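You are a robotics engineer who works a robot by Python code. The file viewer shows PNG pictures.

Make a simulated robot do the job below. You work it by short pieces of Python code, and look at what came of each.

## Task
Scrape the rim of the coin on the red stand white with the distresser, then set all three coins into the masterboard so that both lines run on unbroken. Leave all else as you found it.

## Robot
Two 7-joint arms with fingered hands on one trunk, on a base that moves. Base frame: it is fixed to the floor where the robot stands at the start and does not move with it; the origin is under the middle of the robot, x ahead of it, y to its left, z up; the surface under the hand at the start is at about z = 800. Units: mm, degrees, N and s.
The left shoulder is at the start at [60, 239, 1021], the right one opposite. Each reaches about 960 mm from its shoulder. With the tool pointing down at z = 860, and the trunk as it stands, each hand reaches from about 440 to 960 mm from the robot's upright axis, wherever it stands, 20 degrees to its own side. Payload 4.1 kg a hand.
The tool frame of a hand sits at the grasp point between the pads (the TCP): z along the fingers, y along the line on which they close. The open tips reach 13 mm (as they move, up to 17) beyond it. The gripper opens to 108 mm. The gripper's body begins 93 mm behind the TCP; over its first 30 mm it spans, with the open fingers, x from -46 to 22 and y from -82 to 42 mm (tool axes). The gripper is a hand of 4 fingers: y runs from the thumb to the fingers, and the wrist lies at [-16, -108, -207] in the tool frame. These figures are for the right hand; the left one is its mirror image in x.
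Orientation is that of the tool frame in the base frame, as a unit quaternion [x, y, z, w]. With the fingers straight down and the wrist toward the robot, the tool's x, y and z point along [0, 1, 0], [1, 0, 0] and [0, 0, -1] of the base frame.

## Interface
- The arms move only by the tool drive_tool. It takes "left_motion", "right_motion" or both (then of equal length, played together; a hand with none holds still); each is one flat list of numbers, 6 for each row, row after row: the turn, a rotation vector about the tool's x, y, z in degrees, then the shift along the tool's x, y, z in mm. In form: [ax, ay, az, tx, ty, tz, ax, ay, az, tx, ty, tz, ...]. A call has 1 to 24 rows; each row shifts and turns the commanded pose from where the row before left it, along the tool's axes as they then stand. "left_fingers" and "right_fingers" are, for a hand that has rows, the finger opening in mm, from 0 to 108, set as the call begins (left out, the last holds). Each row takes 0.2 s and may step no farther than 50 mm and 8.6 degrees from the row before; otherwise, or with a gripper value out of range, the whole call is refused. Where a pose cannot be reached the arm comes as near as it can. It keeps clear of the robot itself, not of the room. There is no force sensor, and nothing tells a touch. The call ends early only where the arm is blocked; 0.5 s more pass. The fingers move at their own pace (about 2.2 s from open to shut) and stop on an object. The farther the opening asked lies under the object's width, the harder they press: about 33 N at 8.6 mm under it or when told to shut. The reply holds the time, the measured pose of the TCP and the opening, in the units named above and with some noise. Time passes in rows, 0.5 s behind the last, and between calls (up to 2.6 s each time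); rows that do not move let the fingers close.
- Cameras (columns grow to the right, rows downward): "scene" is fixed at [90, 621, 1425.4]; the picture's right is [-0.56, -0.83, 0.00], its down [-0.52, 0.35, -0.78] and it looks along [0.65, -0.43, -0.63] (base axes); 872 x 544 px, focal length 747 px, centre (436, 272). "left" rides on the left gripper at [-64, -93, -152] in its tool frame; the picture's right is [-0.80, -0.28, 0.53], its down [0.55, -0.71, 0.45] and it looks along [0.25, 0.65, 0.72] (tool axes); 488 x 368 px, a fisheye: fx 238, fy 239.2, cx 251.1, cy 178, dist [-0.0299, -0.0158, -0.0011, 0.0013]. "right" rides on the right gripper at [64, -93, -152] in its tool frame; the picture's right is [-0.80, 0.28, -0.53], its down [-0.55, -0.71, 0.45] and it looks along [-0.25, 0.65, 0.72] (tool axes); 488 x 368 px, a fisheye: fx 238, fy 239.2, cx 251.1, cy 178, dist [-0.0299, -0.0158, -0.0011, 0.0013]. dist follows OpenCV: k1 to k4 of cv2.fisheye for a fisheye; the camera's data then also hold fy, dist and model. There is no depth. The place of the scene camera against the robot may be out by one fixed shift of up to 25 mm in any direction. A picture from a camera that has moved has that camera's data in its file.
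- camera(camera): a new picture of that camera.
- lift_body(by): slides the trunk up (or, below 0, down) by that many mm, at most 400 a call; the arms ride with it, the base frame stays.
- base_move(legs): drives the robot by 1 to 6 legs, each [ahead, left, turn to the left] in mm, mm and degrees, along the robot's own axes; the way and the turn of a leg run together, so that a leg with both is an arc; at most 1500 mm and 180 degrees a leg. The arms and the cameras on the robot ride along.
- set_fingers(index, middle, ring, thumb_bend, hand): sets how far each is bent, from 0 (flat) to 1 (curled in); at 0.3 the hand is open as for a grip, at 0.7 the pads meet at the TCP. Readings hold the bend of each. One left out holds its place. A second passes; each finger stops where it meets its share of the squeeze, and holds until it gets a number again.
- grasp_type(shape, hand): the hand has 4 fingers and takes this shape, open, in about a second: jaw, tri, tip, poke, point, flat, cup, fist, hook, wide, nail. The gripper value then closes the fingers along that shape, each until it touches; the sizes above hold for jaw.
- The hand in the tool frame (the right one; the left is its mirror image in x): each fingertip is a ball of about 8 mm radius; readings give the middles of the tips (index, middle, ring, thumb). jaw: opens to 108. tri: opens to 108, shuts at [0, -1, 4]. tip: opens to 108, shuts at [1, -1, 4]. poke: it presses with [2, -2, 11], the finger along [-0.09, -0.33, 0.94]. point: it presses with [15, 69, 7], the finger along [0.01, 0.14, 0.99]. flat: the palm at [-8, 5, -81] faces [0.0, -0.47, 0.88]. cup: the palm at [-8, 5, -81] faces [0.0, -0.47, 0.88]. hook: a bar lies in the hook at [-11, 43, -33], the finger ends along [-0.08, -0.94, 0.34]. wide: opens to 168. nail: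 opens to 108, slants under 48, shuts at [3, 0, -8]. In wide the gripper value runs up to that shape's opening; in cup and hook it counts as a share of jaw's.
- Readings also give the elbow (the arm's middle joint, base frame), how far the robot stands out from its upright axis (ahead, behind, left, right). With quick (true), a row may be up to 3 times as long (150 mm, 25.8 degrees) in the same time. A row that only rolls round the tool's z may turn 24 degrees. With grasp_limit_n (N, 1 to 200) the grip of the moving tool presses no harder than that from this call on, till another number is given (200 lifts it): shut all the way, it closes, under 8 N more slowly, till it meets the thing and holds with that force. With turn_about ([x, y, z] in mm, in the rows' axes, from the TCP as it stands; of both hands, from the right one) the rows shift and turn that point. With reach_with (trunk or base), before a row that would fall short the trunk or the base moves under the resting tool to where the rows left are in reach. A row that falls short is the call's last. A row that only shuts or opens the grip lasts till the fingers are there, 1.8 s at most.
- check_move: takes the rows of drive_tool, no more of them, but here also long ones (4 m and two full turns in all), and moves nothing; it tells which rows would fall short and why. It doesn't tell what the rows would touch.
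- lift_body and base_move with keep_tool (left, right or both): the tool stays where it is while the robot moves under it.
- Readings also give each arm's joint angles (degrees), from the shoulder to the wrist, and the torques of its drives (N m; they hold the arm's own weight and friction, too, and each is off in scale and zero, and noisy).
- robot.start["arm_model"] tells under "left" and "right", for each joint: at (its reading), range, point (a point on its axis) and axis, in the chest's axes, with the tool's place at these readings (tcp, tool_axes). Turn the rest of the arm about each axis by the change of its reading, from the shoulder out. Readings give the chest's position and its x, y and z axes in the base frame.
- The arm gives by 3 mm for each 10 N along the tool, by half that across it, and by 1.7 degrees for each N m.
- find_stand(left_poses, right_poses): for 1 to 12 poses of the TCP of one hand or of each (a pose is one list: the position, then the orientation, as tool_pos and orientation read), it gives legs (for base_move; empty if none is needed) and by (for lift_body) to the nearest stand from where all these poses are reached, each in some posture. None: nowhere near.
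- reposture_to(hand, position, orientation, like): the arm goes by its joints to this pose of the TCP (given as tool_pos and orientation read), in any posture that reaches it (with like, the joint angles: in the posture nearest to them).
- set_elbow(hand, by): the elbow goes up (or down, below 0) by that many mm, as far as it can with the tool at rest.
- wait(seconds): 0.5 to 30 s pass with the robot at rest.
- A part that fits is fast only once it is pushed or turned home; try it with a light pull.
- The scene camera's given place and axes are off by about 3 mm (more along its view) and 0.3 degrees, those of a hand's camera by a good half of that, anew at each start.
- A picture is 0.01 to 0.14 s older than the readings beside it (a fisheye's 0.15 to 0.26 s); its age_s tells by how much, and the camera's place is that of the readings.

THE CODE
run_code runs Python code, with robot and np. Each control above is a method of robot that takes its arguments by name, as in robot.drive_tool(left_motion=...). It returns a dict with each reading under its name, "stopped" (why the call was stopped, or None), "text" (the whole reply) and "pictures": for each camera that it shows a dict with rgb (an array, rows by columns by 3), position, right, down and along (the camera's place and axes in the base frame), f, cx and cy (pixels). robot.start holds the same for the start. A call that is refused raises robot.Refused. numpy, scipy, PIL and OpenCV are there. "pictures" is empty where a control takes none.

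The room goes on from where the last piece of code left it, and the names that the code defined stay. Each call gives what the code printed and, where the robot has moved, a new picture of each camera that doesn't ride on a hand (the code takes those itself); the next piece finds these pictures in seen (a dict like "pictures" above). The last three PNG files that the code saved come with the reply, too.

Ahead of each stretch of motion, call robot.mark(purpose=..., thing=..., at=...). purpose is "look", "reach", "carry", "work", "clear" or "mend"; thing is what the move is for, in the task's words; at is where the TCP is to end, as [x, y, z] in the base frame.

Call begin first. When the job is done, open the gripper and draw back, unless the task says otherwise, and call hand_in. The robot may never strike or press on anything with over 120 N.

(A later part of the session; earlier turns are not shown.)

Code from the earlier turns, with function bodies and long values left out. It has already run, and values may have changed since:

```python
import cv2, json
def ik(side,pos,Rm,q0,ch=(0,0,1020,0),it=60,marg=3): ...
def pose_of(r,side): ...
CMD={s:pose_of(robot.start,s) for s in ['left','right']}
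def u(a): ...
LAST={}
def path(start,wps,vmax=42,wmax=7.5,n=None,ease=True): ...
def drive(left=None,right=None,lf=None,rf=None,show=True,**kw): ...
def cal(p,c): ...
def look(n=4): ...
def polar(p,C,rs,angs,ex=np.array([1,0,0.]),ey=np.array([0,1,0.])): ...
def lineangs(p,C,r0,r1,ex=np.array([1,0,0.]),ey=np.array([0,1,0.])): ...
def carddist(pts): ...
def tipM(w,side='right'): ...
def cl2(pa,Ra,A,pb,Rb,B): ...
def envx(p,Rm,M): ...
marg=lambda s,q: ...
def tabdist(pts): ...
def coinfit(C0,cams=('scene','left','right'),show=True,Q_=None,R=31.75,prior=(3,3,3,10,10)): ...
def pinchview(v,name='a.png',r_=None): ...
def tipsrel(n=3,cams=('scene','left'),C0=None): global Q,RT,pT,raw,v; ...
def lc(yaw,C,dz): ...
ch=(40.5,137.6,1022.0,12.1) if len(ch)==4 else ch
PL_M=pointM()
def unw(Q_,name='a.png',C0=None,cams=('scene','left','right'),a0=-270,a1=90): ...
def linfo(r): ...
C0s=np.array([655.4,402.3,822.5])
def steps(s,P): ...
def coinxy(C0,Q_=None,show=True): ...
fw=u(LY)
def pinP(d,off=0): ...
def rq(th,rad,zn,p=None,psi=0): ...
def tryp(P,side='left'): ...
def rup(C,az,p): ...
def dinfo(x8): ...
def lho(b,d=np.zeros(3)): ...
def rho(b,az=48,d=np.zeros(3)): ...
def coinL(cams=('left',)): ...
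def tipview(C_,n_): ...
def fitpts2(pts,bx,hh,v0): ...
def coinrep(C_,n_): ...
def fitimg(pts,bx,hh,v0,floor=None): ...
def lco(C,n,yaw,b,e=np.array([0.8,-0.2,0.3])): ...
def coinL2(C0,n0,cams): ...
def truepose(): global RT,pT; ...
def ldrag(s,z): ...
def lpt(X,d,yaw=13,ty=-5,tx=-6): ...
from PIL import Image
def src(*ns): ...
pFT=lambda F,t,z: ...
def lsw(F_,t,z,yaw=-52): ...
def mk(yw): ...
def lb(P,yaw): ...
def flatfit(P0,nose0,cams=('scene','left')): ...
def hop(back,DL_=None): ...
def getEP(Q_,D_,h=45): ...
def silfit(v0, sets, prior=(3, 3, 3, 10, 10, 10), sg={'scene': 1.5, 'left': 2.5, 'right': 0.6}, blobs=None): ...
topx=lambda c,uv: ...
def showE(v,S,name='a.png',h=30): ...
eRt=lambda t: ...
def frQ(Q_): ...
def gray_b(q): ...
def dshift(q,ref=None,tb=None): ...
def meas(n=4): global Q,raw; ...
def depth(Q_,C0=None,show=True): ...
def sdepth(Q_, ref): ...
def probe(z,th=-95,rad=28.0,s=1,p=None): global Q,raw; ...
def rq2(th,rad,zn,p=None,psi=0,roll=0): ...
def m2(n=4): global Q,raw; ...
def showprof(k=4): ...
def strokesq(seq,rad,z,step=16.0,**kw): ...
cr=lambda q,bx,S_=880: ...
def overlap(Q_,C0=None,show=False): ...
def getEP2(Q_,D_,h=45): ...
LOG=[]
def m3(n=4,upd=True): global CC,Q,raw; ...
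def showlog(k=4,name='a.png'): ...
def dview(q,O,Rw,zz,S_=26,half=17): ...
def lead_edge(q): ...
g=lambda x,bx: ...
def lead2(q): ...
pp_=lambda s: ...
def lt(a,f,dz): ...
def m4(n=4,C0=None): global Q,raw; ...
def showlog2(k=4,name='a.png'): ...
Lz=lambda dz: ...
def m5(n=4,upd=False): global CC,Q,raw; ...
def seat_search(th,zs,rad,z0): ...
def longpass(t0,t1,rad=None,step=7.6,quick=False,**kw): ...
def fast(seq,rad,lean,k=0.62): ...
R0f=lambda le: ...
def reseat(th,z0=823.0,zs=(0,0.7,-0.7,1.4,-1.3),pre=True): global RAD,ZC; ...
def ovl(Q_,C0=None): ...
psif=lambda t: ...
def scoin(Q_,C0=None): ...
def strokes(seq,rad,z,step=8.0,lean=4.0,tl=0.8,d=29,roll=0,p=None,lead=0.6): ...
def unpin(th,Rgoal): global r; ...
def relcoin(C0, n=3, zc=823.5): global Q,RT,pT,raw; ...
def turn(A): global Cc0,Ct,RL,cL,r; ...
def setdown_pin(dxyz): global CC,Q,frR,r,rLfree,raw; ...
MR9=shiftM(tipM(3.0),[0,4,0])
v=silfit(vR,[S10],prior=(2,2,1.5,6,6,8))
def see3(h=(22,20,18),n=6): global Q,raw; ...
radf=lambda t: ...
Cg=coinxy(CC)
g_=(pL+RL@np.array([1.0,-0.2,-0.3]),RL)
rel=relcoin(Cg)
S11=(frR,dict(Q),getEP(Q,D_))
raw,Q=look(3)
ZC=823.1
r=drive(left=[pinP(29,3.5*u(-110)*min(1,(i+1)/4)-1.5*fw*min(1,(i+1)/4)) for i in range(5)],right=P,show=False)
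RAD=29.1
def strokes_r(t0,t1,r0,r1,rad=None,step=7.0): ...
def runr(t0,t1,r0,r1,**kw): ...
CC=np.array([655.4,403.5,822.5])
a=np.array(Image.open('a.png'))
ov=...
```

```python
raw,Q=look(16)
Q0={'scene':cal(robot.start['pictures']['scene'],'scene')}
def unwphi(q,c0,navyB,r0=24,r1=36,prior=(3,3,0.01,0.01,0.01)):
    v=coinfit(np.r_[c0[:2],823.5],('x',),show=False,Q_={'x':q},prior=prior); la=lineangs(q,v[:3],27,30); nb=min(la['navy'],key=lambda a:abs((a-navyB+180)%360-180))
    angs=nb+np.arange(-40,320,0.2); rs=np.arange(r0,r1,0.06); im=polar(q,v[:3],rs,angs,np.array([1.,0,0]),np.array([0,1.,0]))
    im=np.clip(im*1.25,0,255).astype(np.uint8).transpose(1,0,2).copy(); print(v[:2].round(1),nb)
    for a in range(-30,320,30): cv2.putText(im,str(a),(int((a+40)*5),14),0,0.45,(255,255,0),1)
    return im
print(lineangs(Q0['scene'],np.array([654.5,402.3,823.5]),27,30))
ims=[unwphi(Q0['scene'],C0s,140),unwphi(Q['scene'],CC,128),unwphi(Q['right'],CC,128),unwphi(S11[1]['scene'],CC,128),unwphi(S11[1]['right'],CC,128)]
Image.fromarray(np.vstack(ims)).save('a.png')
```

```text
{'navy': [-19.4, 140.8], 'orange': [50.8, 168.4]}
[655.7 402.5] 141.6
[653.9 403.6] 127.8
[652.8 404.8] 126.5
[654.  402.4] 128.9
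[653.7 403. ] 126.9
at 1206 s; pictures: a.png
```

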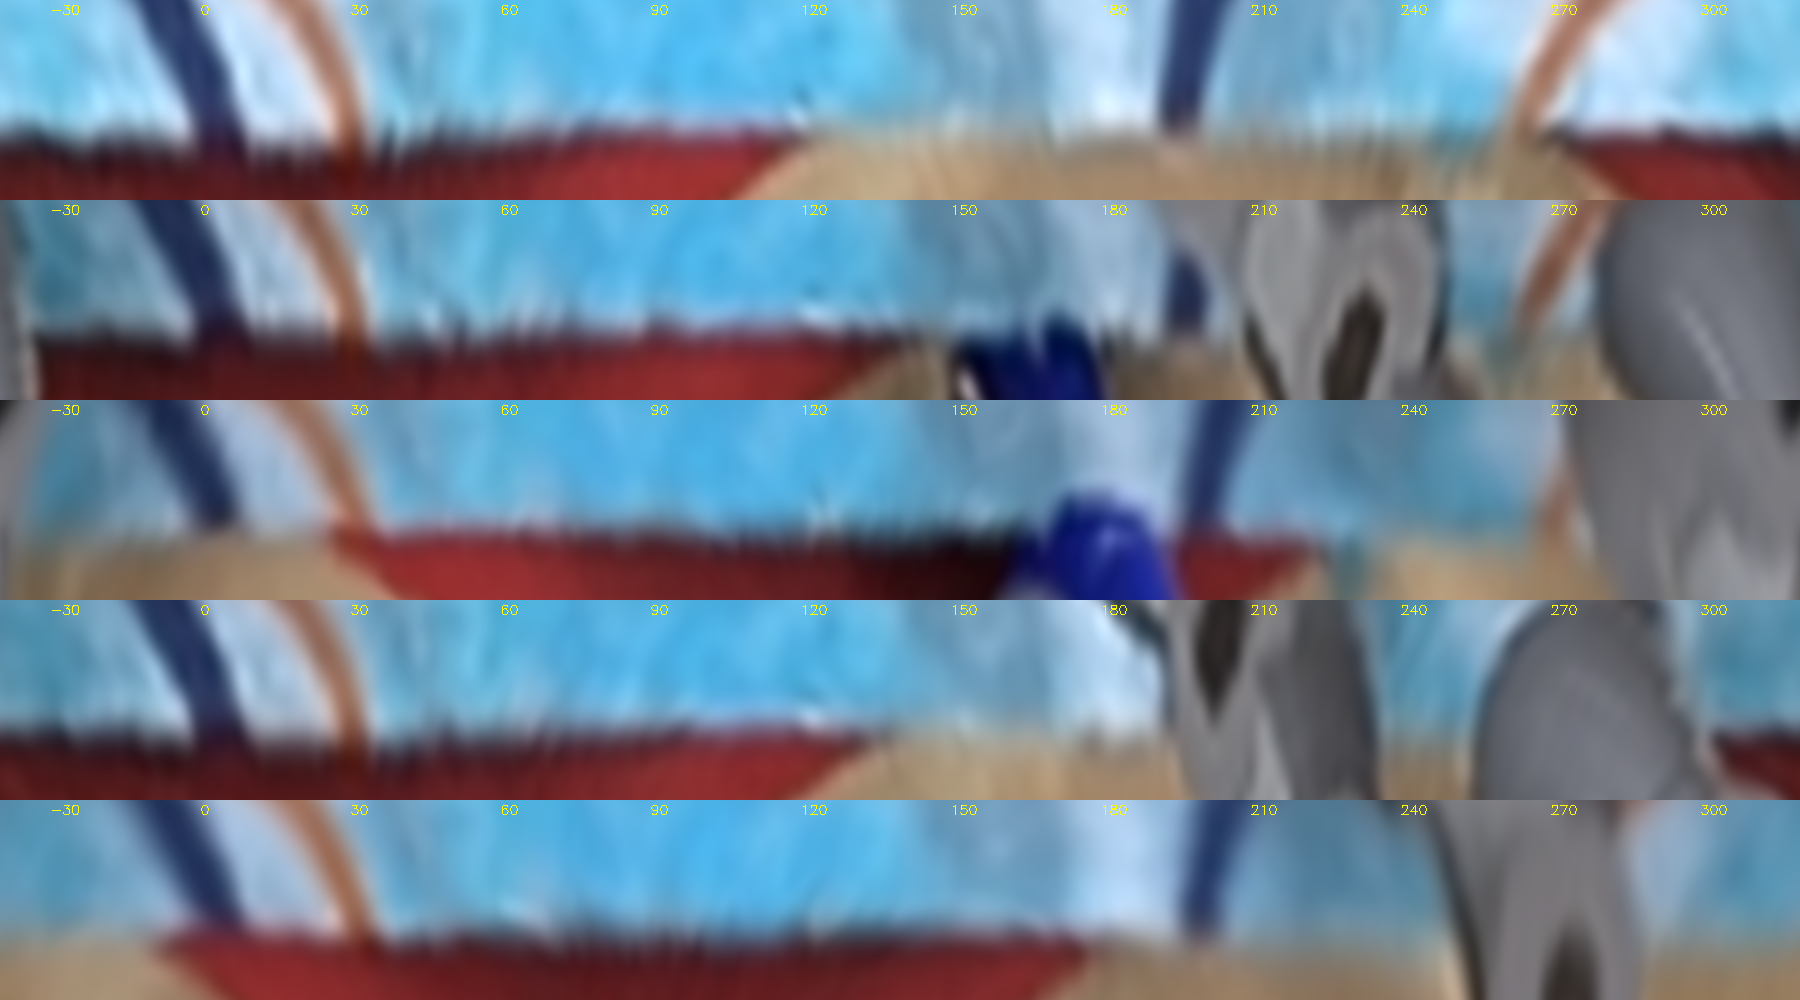

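```python
def sovl(q,th,C0=None,show=False):
    C0=CC if C0 is None else C0
    c=coinfit([C0[0]-1,C0[1],823.5],('x',),prior=(5,5,0.01,0.01,0.01),show=False,Q_={'x':q}); c=coinfit(c[:3],('x',),prior=(5,5,0.01,0.01,0.01),show=False,Q_={'x':q})[:3]
    angs=th+np.arange(-60,40.1,1.0); rs=np.arange(26,38,0.04); im=polar(q,c,rs,angs); g=im[...,1]
    hi=np.median(g[:,:40],1)[:,None]; out=[]
    for row,h in zip(g,hi[:,0]):
        lo=row[110:].min(); t=(h+lo)/2; out.append(rs[np.argmax(row<t)])
    out=np.array(out); sm=np.convolve(out,np.ones(5)/5,'same')
    k=(angs>th-5)&(angs<th+22); base=np.median(out[(angs<th-18)&(angs>th-40)])
    return round(base-sm[k].min(),2),round(base,2),int(angs[k][sm[k].argmin()]-th)
for i,(ov,q_) in enumerate(LOG):
    if -126<ov[1]<-92 and 'scene' in q_:
        try: print(i,ov[:2],sovl(q_['scene'],ov[1],ov[2]+[2,0,0]))
        except Exception as e: print(i,e)
```

```text
0 (np.float64(1.95), -122) (np.float64(1.35), np.float64(31.64), 1)
7 (np.float64(2.15), -94) (np.float64(1.24), np.float64(31.76), 2)
16 (np.float64(0.18), -99) (np.float64(1.01), np.float64(31.88), 14)
17 (np.float64(0.55), -97) (np.float64(0.98), np.float64(31.92), 12)
18 (np.float64(2.92), -98) (np.float64(1.11), np.float64(31.92), 1)
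23 (np.float64(2.78), -108) (np.float64(1.2), np.float64(31.84), 20)
25 (np.float64(-3.4), -120) (np.float64(4.91), np.float64(31.84), 11)
26 (np.float64(-0.28), -119) (np.float64(3.18), np.float64(31.76), 15)
27 (np.float64(-0.8), -119) (np.float64(3.59), np.float64(31.84), 14)
28 (np.float64(-0.28), -118) (np.float64(3.47), np.float64(31.64), 13)
29 (np.float64(-0.65), -118) (np.float64(3.38), np.float64(31.88), 13)
37 (np.float64(1.82), -97) (np.float64(1.99), np.float64(32.04), 17)
38 (np.float64(-0.35), -102) (np.float64(-0.26), np.float64(31.6), 2)
39 (np.float64(1.9), -116) (np.float64(1.26), np.float64(31.64), 2)
42 (np.float64(2.1), -117) (np.float64(1.29), np.float64(31.76), 0)
44 (np.float64(2.72), -120) (np.float64(1.46), np.float64(31.72), 1)
at 1206 s; pictures: none, as the robot has not moved
```

```python
CC=np.array([655.1,403.6,822.5]); RAD=29.0; ROLL=-3
def brisk(seq,step=14.5,roll=-3,rad=None,r0=None):
    L=[];R_=[]
    for t0,t1 in zip(seq[:-1],seq[1:]):
        l,r_=strokes([t0,t1],RAD if rad is None else rad,ZC,step=step,lean=3.5,roll=roll); L+=l+[l[-1]]; R_+=r_+[r_[-1]]
    q=np.array(LAST['r']['right_joint angles'],float); cd=[]
    for x in R_: q,e,pt=ik('right',*x,q,ch); cd.append(carddist(pt))
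    c_=cl2(*pinP(11,3*u(min(seq))),PL_M,*rq2(min(seq),RAD,ZC,psi=psif(min(seq)),roll=roll),MR9); ok='every' in tryp(R_[:24],'right'); print(len(R_),c_[0],min(cd),ok,steps('right',R_))
    if c_[0]<5 or min(cd)<72 or not ok: print('not run'); return None
    drive(L,R_,quick=True,show=False); return m5()
ov=brisk([-62,-170,-60])
if ov is not None and ov>1.3: 
    CC=np.r_[scoin(Q)[:2]+[0.2,0],822.5]; ov=brisk([-60,-170,-58,-110])
see3(); unw(Q,'b.png')
```

```text
18 22.4 90 True (np.float64(13.4), np.float64(11.9))
ovl (np.float64(1.8), -57, array([653.2, 403.4, 824.7])) scene coin [655.2 404.7] {'navy': [-36.6, 125.1], 'orange': [36.2, 151.5]} lead 226.32 wrist [-0.06, -0.62, 0.05] card 92
23 22.1 87 True (np.float64(13.6), np.float64(11.9))
ovl (np.float64(2.3), -108, array([654.5, 406. , 825.2])) scene coin [655.7 405.3] {'navy': [-34.8, 47.5, 127.4], 'orange': [154.3]} lead 226.4 wrist [-0.52, -0.3, -0.03] card 191
at 1215 s; pictures: scene, a.png, b.png
```

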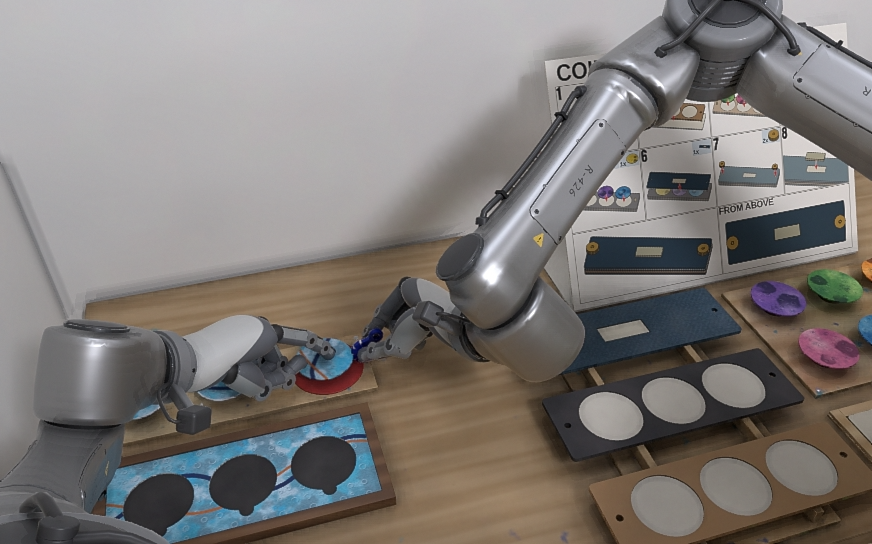

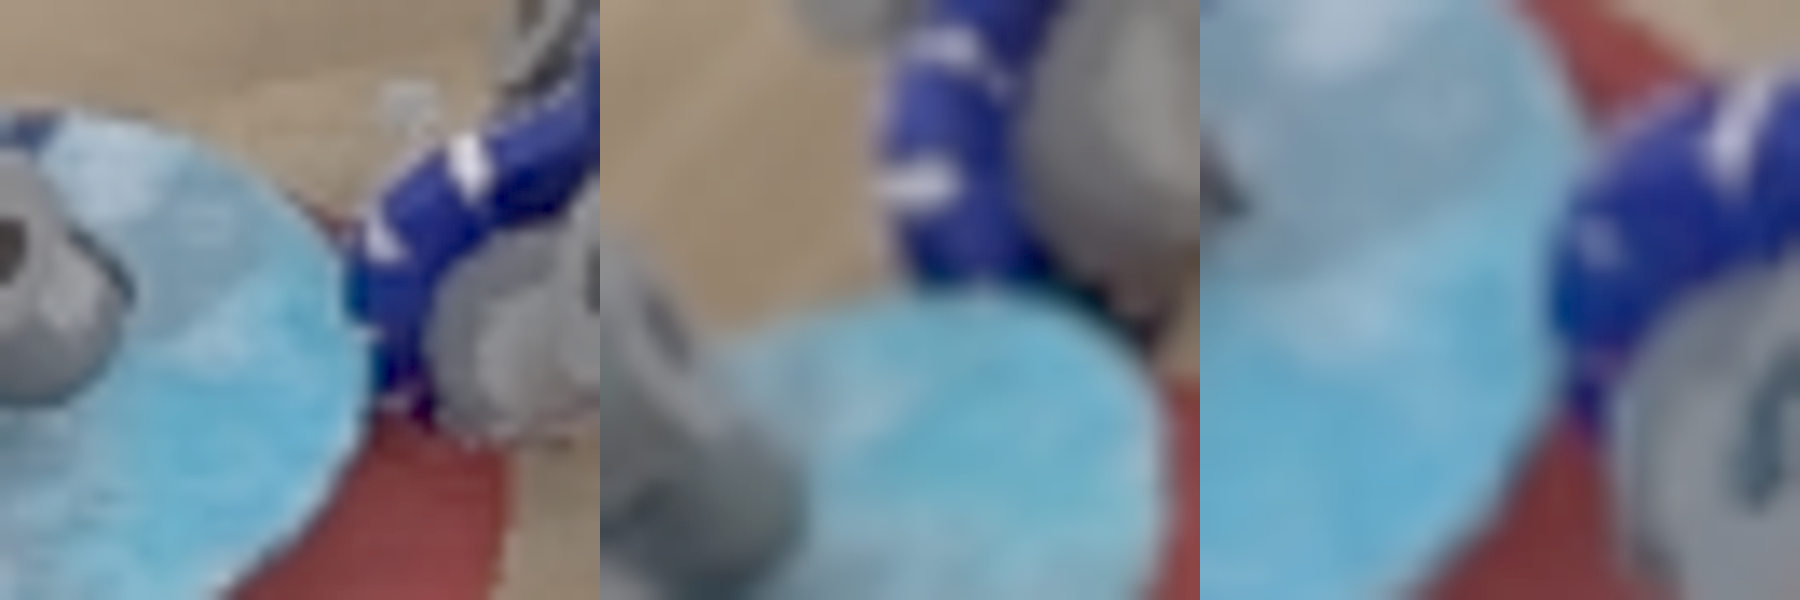

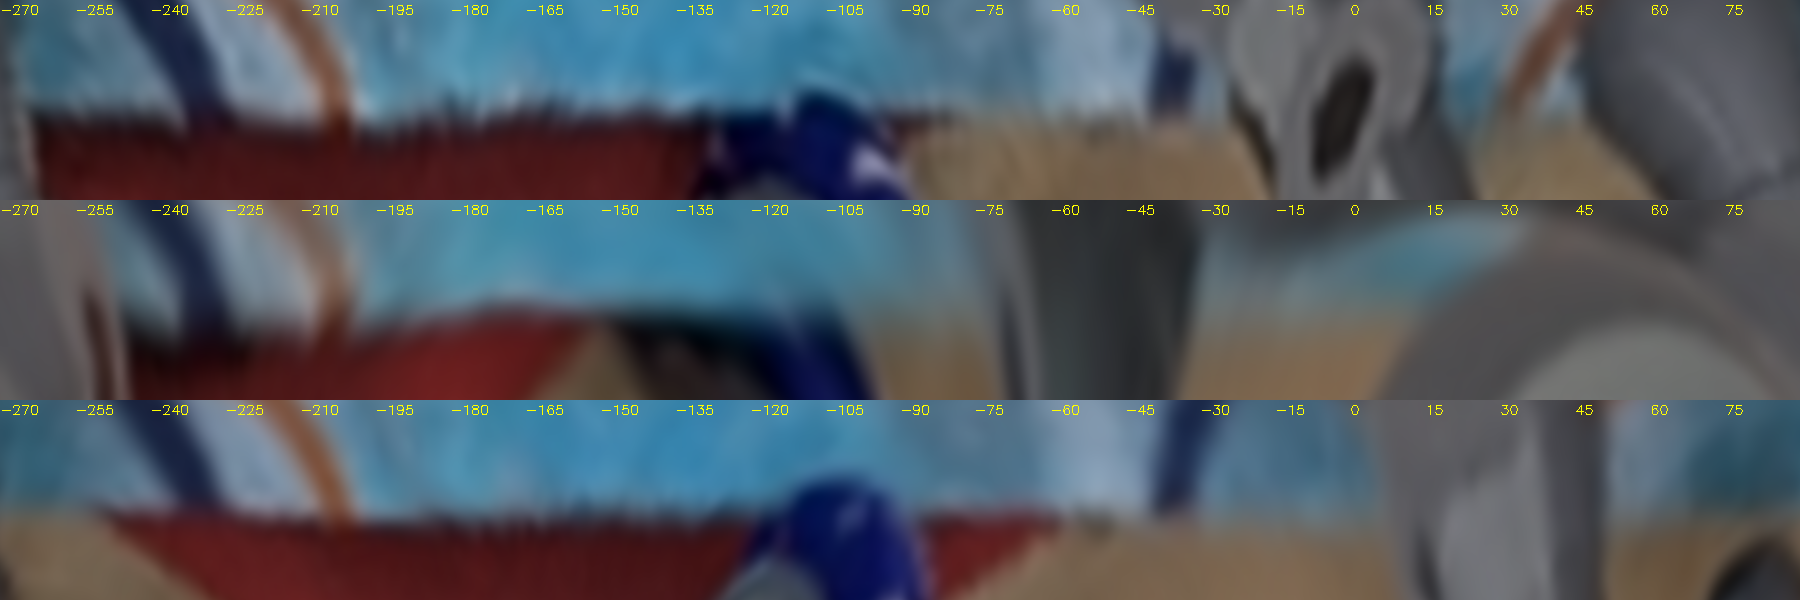

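```python
CC=np.array([655.8,405.2,822.5]); Z0=ZC
ZC=Z0-1.6
ov=brisk([-110,-140,-80,-140,-80,-140,-80,-112],step=12,rad=29.1); linfo(LAST['r']); print(pose_of(LAST['r'],'right')[0]-CMD['right'][0])
ZC=Z0
see3(); unw(Q,'b.png',cams=('scene','right'))
```

```text
38 21.2 132 True (np.float64(11.7), np.float64(10.6))
ovl (np.float64(1.88), -110, array([654.2, 406.4, 824.8])) scene coin [655.7 405.3] {'navy': [-34.5, 42.9, 127.3], 'orange': [154.2]} lead 226.07 wrist [-0.33, 0.47, -0.07] card 186
   ball [653.8 399.8 827. ] F [ -2.2  -2.1 -32.9] bend 0.28 tcp [634.9 463.8 807.1]
[-3.4  3.   1.1]
at 1224 s; pictures: scene, a.png, b.png
```

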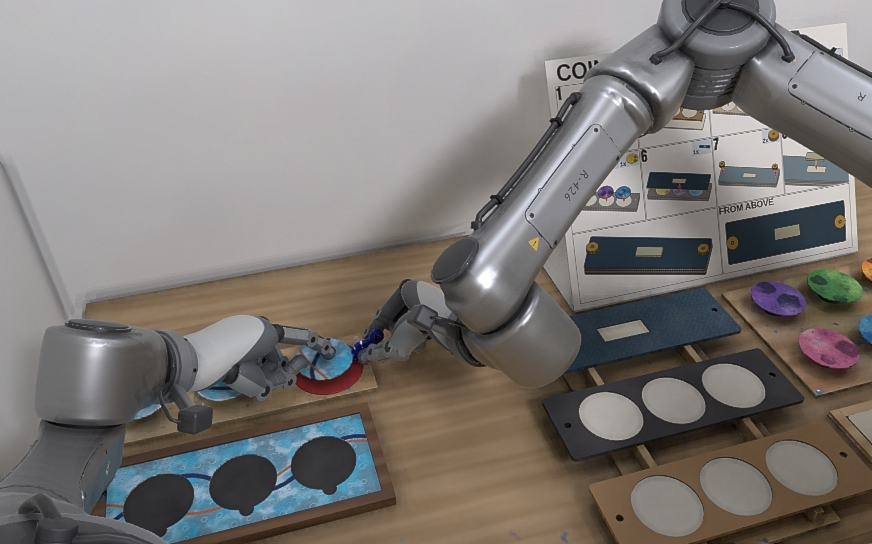

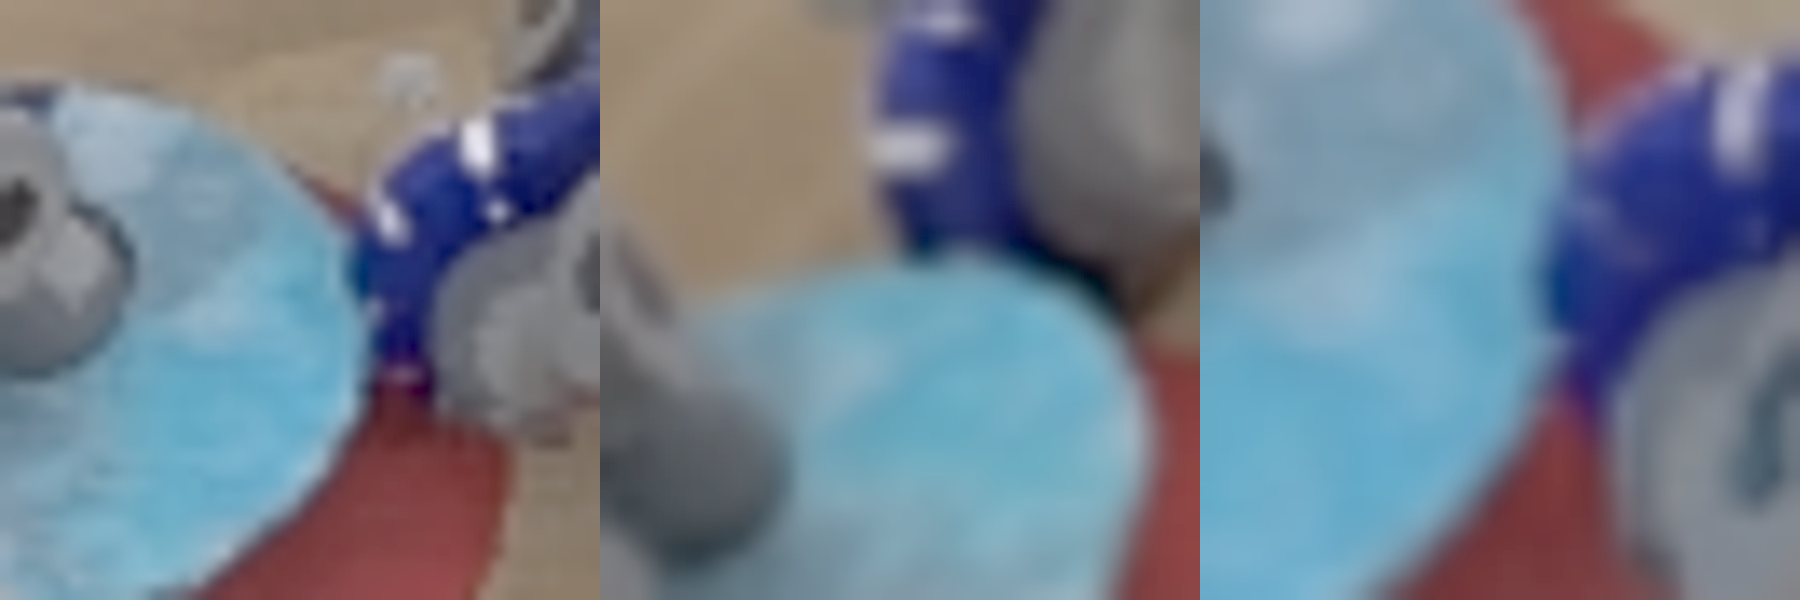

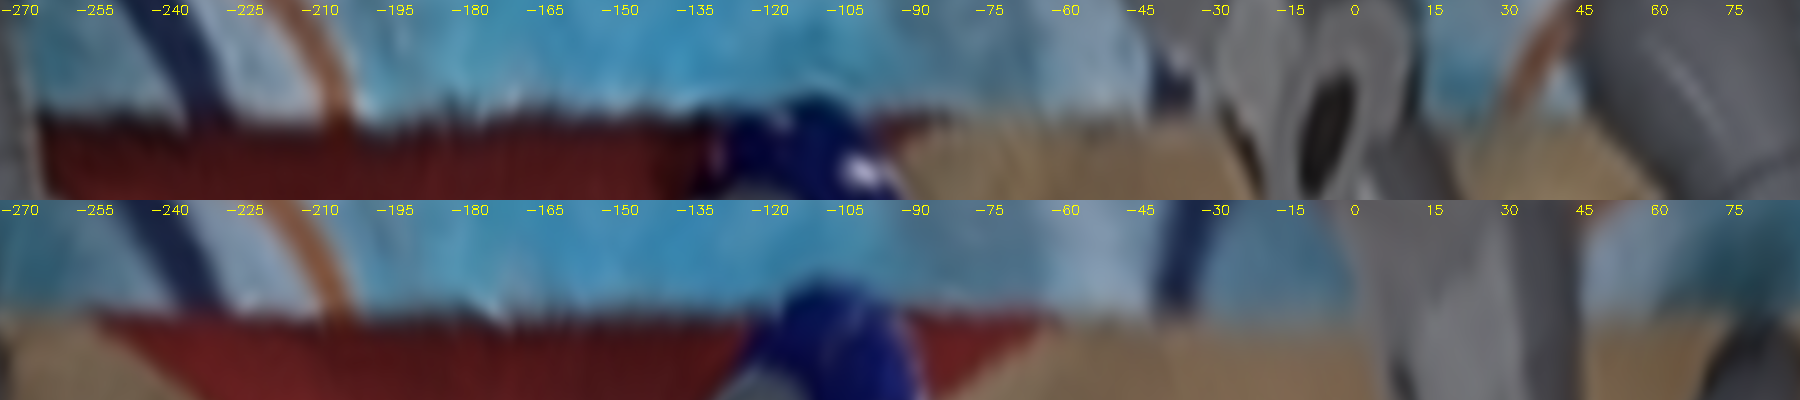

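```python
psif=lambda t:np.interp(t,[-190,-172,-150,-78,-50],[9,7,2,0,-2])
q=np.array(LAST['r']['right_joint angles'],float)
for t in (-140,-160,-170,-176,-182,-188):
    for ro in (-3,-7):
        x=rq2(t,RAD+radf(t),ZC,psi=psif(t),roll=ro); q,e,pt=ik('right',*x,q,ch)
        print(t,ro,cl2(*pinP(11,3*u(t)),PL_M,*x,MR9),envx(*x,MR9),round(e,1),marg('right',q),tabdist(pt))
```

```text
-140 -3 (np.float64(20.7), 'index', 'thumb') (np.float64(2.2), 'coinR', 'thumb') 0.0 13 158
-140 -7 (np.float64(20.7), 'index', 'thumb') (np.float64(2.2), 'coinR', 'thumb') 0.0 15 167
-160 -3 (np.float64(20.7), 'index', 'thumb') (np.float64(1.3), 'coinR', 'thumb') 0.0 4 154
-160 -7 (np.float64(20.7), 'index', 'thumb') (np.float64(1.3), 'coinR', 'thumb') 0.0 6 163
-170 -3 (np.float64(21.1), 'index', 'thumb') (np.float64(1.1), 'coinR', 'thumb') 0.0 3 154
-170 -7 (np.float64(21.0), 'index', 'thumb') (np.float64(1.1), 'coinR', 'thumb') 0.0 5 162
-176 -3 (np.float64(7.1), 'cam', 'wrist') (np.float64(1.1), 'coinR', 'thumb') 0.1 3 153
-176 -7 (np.float64(12.4), 'cam', 'wrist') (np.float64(1.1), 'coinR', 'thumb') 0.0 5 162
-182 -3 (np.float64(-11.9), 'cam', 'wrist') (np.float64(1.0), 'coinR', 'thumb') 0.2 3 153
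-182 -7 (np.float64(-6.4), 'cam', 'wrist') (np.float64(1.0), 'coinR', 'thumb') 0.1 5 150
-188 -3 (np.float64(-30.8), 'cam', 'wrist') (np.float64(1.2), 'coinR', 'thumb') 2.6 3 143
-188 -7 (np.float64(-25.6), 'cam', 'wrist') (np.float64(1.2), 'coinR', 'thumb') 0.2 5 150
at 1224 s; pictures: none, as the robot has not moved
```

```python
psif=lambda t:np.interp(t,[-172,-150,-78,-50],[9,2,0,-2])
def to_pinch(th,YW=-38):
    global raw,Q,Cg,CC,r,rel
    unpin(th,rq(-95,105,856))
    raw,Q=look(3); Cg=coinxy(CC); CC=Cg.copy()
    Ll=path(CMD['left'],[lc(YW,Cg,36)],vmax=30); Ld=[lc(YW,Cg+[0.3,1.8,0],dz) for dz in (33,28,22,15,9,4,1,-0.5)]
    Ld=[(p+Rm@np.array([2.2,-0.9,0.9*(i==7)]),Rm) for i,(p,Rm) in enumerate(Ld)]
    cmin=min(cl2(*lc(y,Cg,0),tipM(78,'left'),*CMD['right'],MR9)[0] for y in range(-160,-36,10)); print(cmin,tryp(Ll+Ld))
    if cmin>25 and np.linalg.norm(Cg[:2]-C0s[:2])<12:
        robot.mark(purpose='reach',thing='coin on the red stand',at=Ld[-1][0].round().tolist())
        r=drive(left=Ll,show=False); r=robot.grasp_type(shape='tip',hand='left'); LAST['r']=r
        r=drive(left=Ld,lf=75,grasp_limit_n=4,show=False); rel=relcoin(Cg); tipsrel(4,('left','right')); pinchview(v)
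to_pinch(-112)
```

```text
card 173 (np.float64(3.9), np.float64(19.0))
scene [655.9 401.9] {'navy': [-33.9, 127.2], 'orange': [37.5, 154.0]}
left [657.4 401.7] {'navy': [-35.2, 49.0, 127.4], 'orange': [47.3, 154.0]}
right [656.5 401.7] {'navy': [-33.6, 34.2, 126.0], 'orange': [42.9, 152.5]}
46.9 every row is in reach
coin [656.4 401.6 823.5] in left [ 2.5 -2.7  3.4] free z [ 2.2 -3.5  2.1] TCP cam [657. 398. 826.] read [657.9 398.9 824. ] tips [0.1, 45.0, 5.4] [5.6, -44.8, 3.3] w 76.7
coin top centre [656.6 401.6 822.9] tilt [-0.  -1.1] n [67, 83] med 0.22
coin in left frame [ 2.6 -2.6  4.1] TCP cam [657. 398. 826.] read [657.9 398.9 824. ]
index above mid-plane: cam -0.8 read -2.9 radial 47.7
thumb above mid-plane: cam 0.3 read -1.7 radial 42.3
at 1237 s; pictures: scene, a.png
```

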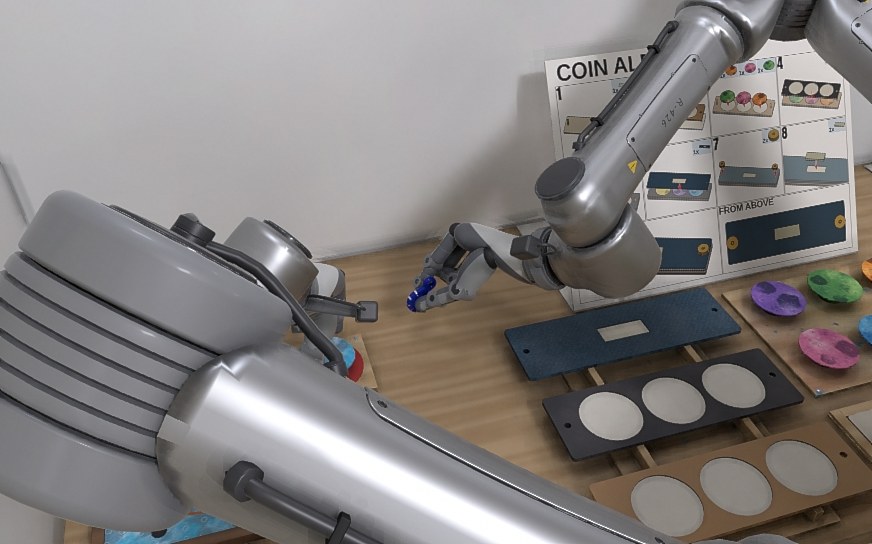

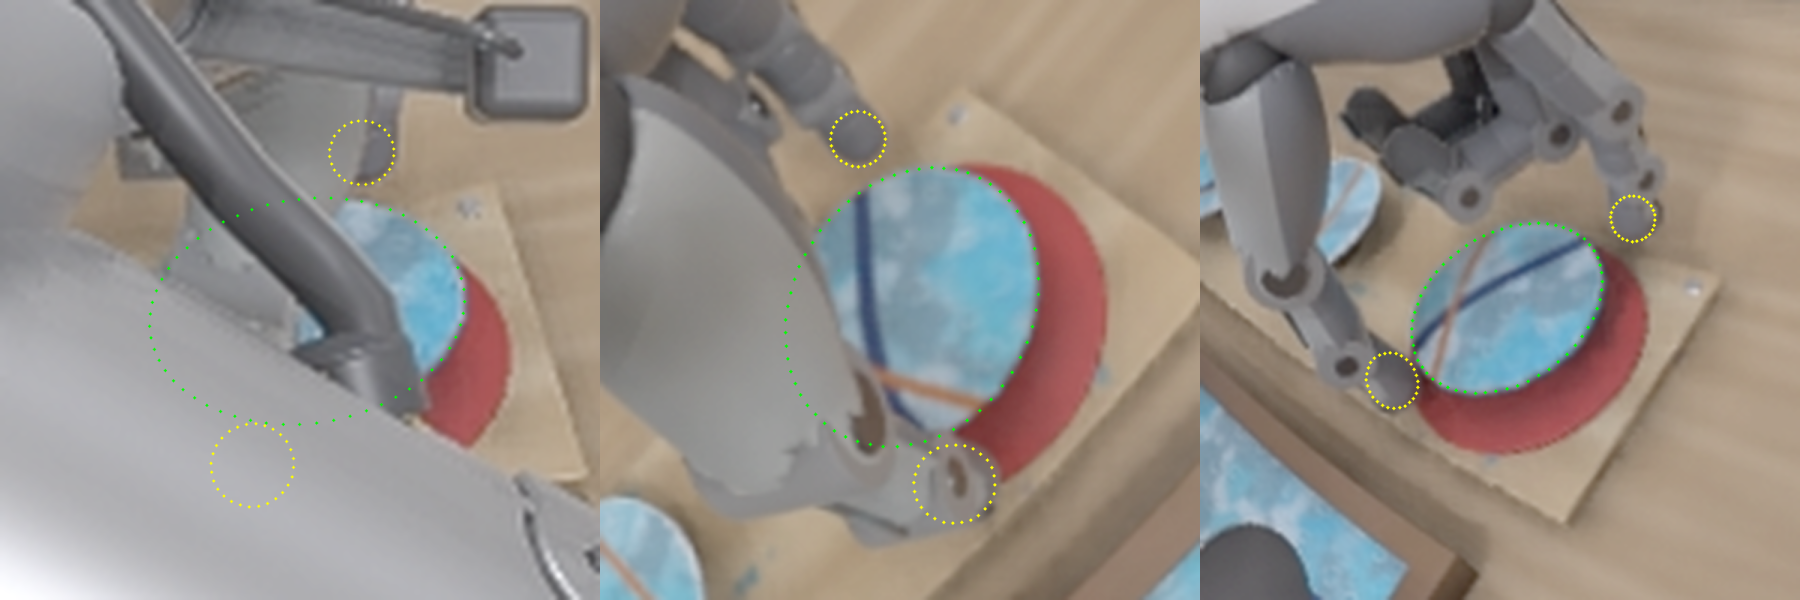

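```python
def close_turn(rel,A):
    global r,g_
    pL,RL=CMD['left']; d=np.array(rel)-[2.0,-0.4,3.2]; g_=(pL+RL@d,RL)
    r=drive(left=[g_],show=False); r=drive(left=[g_]*6,lf=55,grasp_limit_n=4,show=False); rel2=relcoin(Cg)
    if r['left_gripper_width']<63.6 and r['left_gripper_width']>60 and abs(rel2[0]-2)<1.2 and 2.3<rel2[2]<4.2: turn(A)
    else: tipsrel(2,('left','right'),C0=Cg+[0,0,1]); pinchview(v)
close_turn(rel,114)
```

```text
coin [657.2 401.5 823.5] in left [2.5 0.2 3.1] free z [ 2.3 -0.6  1.9] TCP cam [655.4 399.7 825.6] read [655.7 399.9 825.7] tips [0.5, 36.6, 5.8] [4.4, -37.9, 3.8] w 63.4
t 1244.4 stopped None chest [41.6, 136.0, 1010.0]
left [653.3 401.5 828.3] err [ 0.3 -3.6  0.4] rot [-0.2 -0.3 -0.1] w 63.0 tips [[-1.0, 36.8, 5.3], [9.4, -3.6, -58.5], [27.2, -5.6, -67.3], [4.4, -37.9, 3.8]] bend [0.47, 0.98, 1.0, 0.45] 
   q [99.4, 31.6, -122.2, 42.9, -23.8, 103.2, 32.7] tau [28.45, 8.84, 7.24, -5.2, 1.49, 0.57, 0.03]
coin top centre [654.7 397.3 826.1] tilt [1.1 0.1] n [56, 39] med 0.16
coin in left frame [2.5 0.4 3.6] TCP cam [653.9 399.8 828.7] read [653.3 401.5 828.3]
index above mid-plane: cam -0.8 read -1.2 radial 36.6
thumb above mid-plane: cam -1.1 read -1.6 radial 38.3
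at 1244 s; pictures: scene, a.png
```

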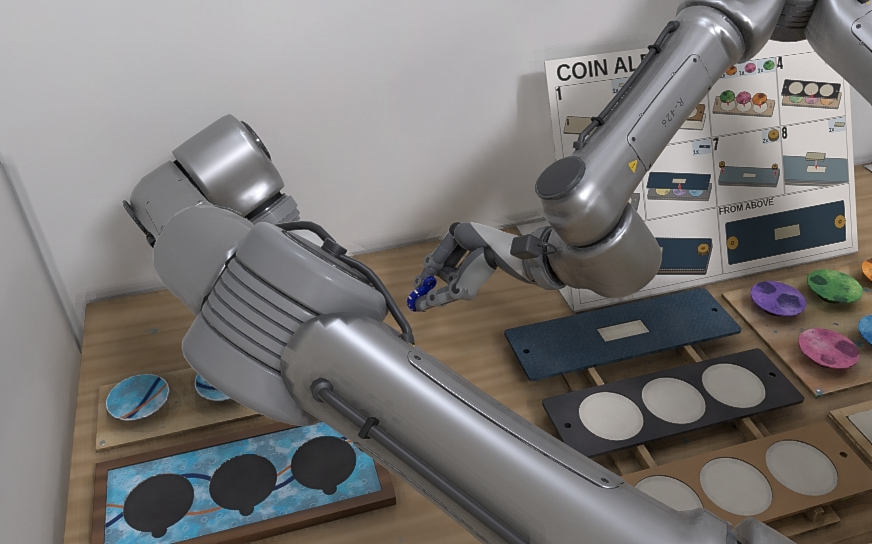

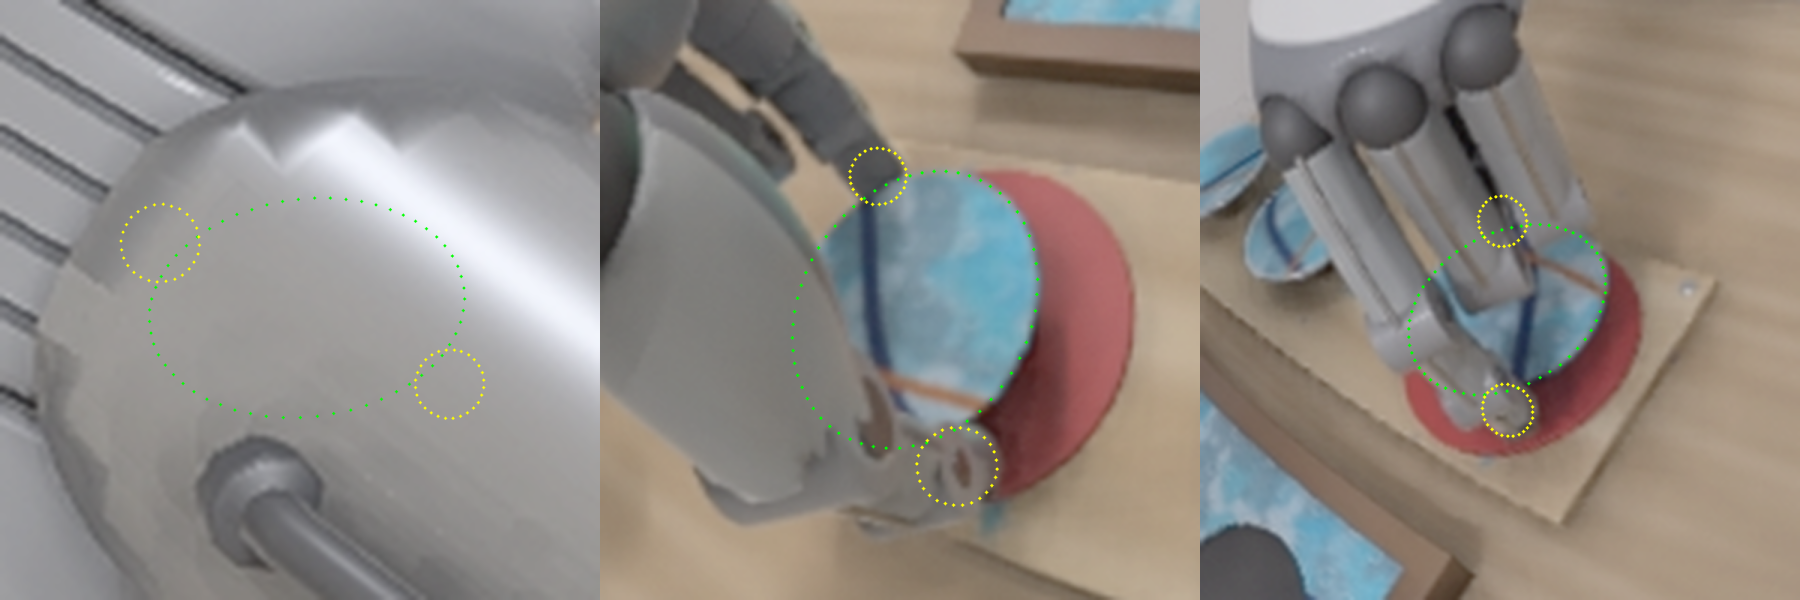

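```python
def down_pin_near(d,th=-104):
    global r,raw,Q,CC,ov
    setdown_pin(d)
    if np.linalg.norm(CC[:2]-C0s[:2])>5: print('off centre'); return
    r=drive(left=[pinP(d) for d in (-2,2,6,11,16,21,26,29)],show=False); linfo(r)
    raw,Q=look(3); CC=scoin(Q,np.array([655,401,822.5])); print(CC)
    robot.mark(purpose='work',thing='rim of the coin on the red stand',at=rq(th,30,823.3)[0].round().tolist())
    r=drive(right=path(CMD['right'],[rq2(th+3,40,825,roll=-1),rq2(th,33,823.2,psi=psif(th),roll=-3)],vmax=6,wmax=6),show=False)
    ov=m5(4,upd=True); print('zero-force radius',round(33.0-(1.9-ov),1)); see3()
down_pin_near([1.4,4.6,-2.4],th=-95)
```

```text
80.5
scene [656.4 402.9] {'navy': [-149.0, -35.3, -8.0, 11.5], 'orange': [-74.5, -31.3, 57.4]}
left [656.7 405.2] {'navy': [-148.2, -58.8], 'orange': [19.2, 82.8]}
right [656.8 404. ] {'navy': [-149.7, 12.4], 'orange': [-75.1, 28.6]}
[656.7 404.  822.5] 226.95
   ball [656.1 394.6 828.6] F [  1.8  -2.4 -23.3] bend 0.21 tcp [635.8 466.3 801.9]
[658.2 401.4 822.5]
ovl (np.float64(-1.8), -96, array([657.5, 402.6, 823.3])) scene coin [659.1 401.9] {'navy': [-150.6, 11.8], 'orange': [-76.6]} lead 225.97 wrist [-0.78, 0.47, 0.07] card 164
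zero-force radius 29.3
at 1259 s; pictures: scene, a.png
```

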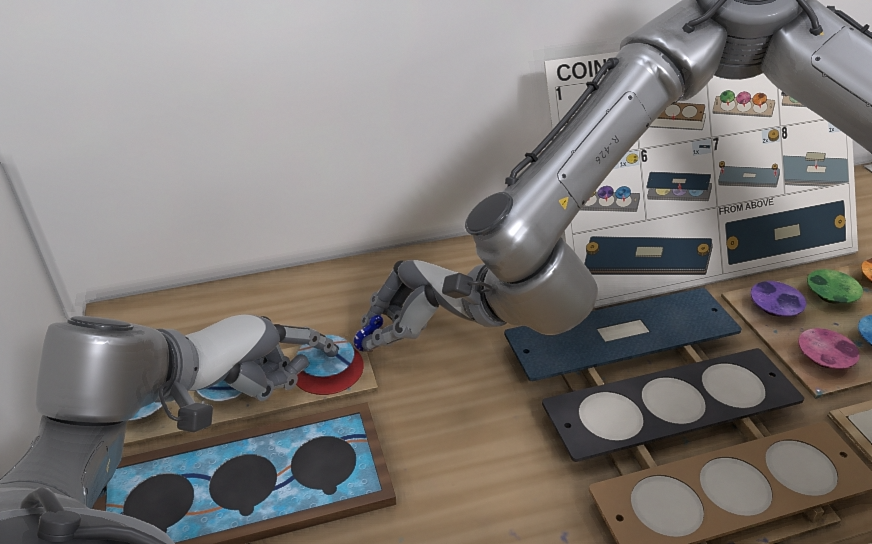

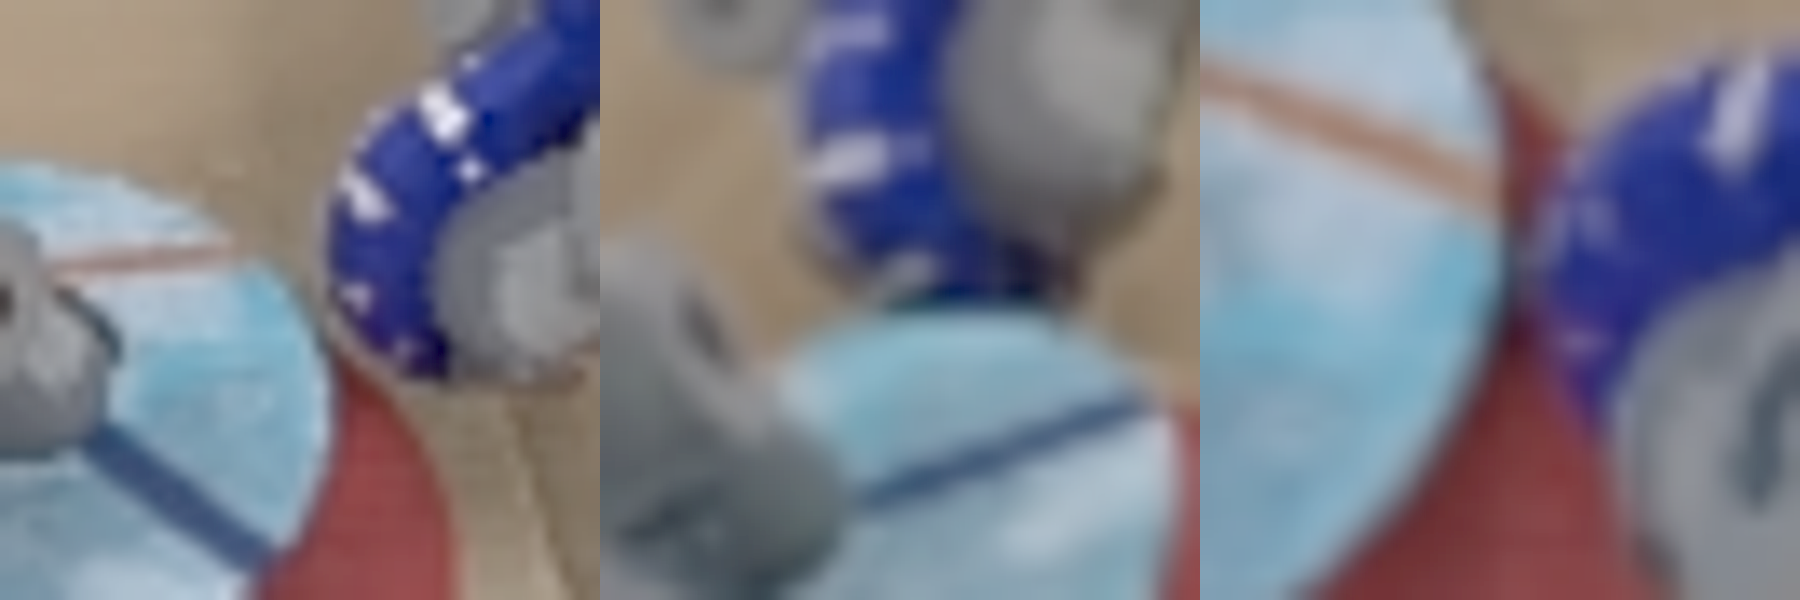

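```python
ZC=823.0; RAD=28.5
P=[rq2(t,rd,ZC,psi=psif(t),roll=-3) for t,rd in ((-96,31.3),(-98,30.0),(-101,29.0),(-105,28.5),(-110,28.2))]
r=drive(left=[pinP(29,3.5*u(-105)*min(1,(i+1)/4)-1.5*fw*min(1,(i+1)/4)) for i in range(5)],right=P,show=False); ov=m5(5); see3(); print(sovl(Q['scene'],-108))
```

```text
ovl (np.float64(2.15), -108, array([658. , 403.5, 826.2])) scene coin [659.  402.5] {'navy': [-151.4, 47.8, 85.3], 'orange': [-77.6, 8.0]} lead 226.97 wrist [-0.71, -0.21, 0.0] card 184
(np.float64(1.02), np.float64(31.92), 4)
at 1261 s; pictures: scene, a.png
```

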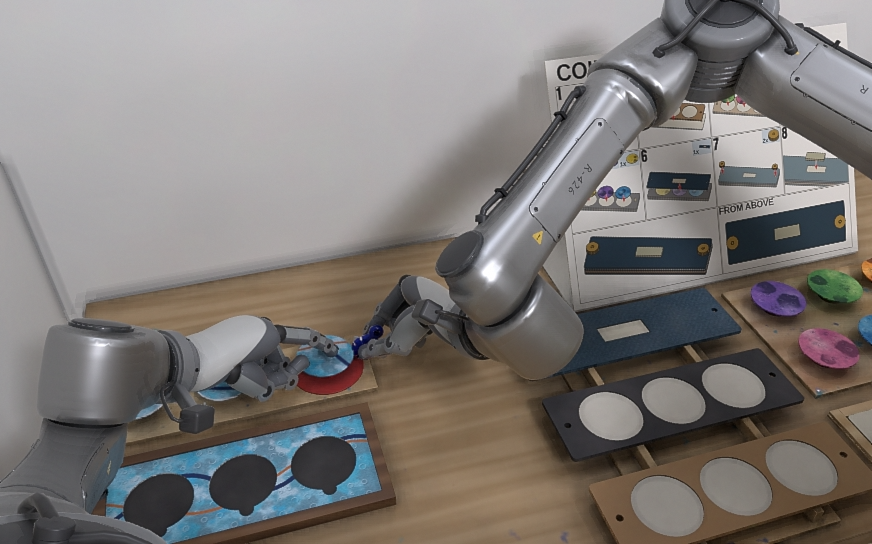

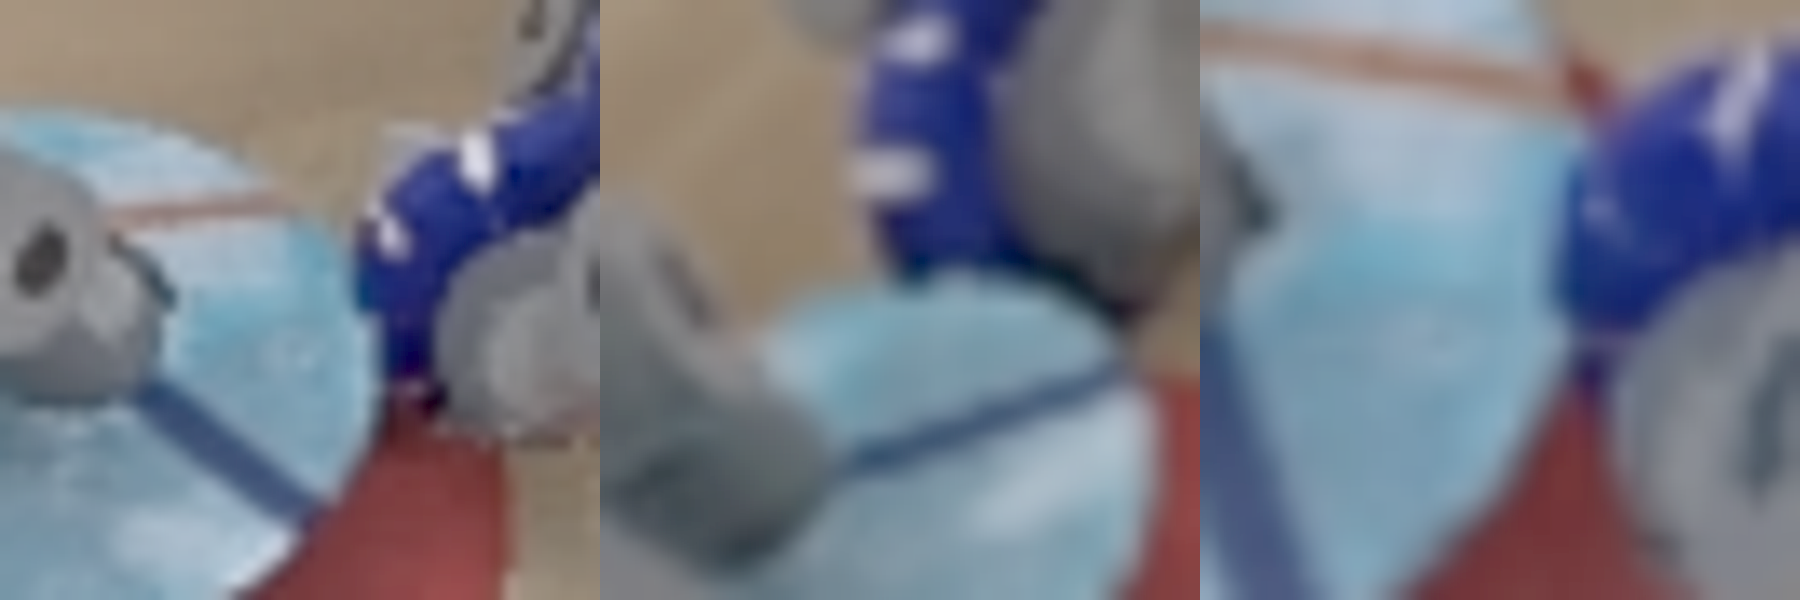

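```python
CC=np.array([659.0,402.6,822.5]); RAD=28.5
ov=brisk([-110,-171,-58],step=11)
for k in range(2):
    if ov is None or ov<1.3 or lead2(Q['right'])>228.3: break
    c_=scoin(Q)
    if np.linalg.norm(c_-CC)<2: CC=c_+[0.1,0,0]
    if np.linalg.norm(CC[:2]-C0s[:2])>7: break
    ov=brisk([-58,-171,-58],step=11.4)
see3(); unw(Q,'b.png',cams=('scene','right'))
```

```text
19 18.0 85 True (np.float64(10.0), np.float64(8.9))
ovl (np.float64(1.37), -56, array([656.9, 404.1, 824.9])) scene coin [658.  404.5] {'navy': [-154.3, 8.9], 'orange': [-81.0, 34.4]} lead 226.55 wrist [-0.2, -0.04, -0.08] card 88
22 18.0 85 True (np.float64(11.0), np.float64(9.7))
ovl (np.float64(1.38), -58, array([656.8, 405.9, 823.8])) scene coin [658.3 405.2] {'navy': [-154.8, 8.8], 'orange': [-81.0, 34.2]} lead 226.25 wrist [0.04, -0.19, -0.15] card 87
22 18.0 85 True (np.float64(11.0), np.float64(9.7))
ovl (np.float64(1.55), -58, array([657.5, 406.9, 825.6])) scene coin [658.4 405.6] {'navy': [-155.1, 8.7], 'orange': [-81.4, 34.1]} lead 226.12 wrist [0.05, -0.02, -0.02] card 88
at 1275 s; pictures: scene, a.png, b.png
```

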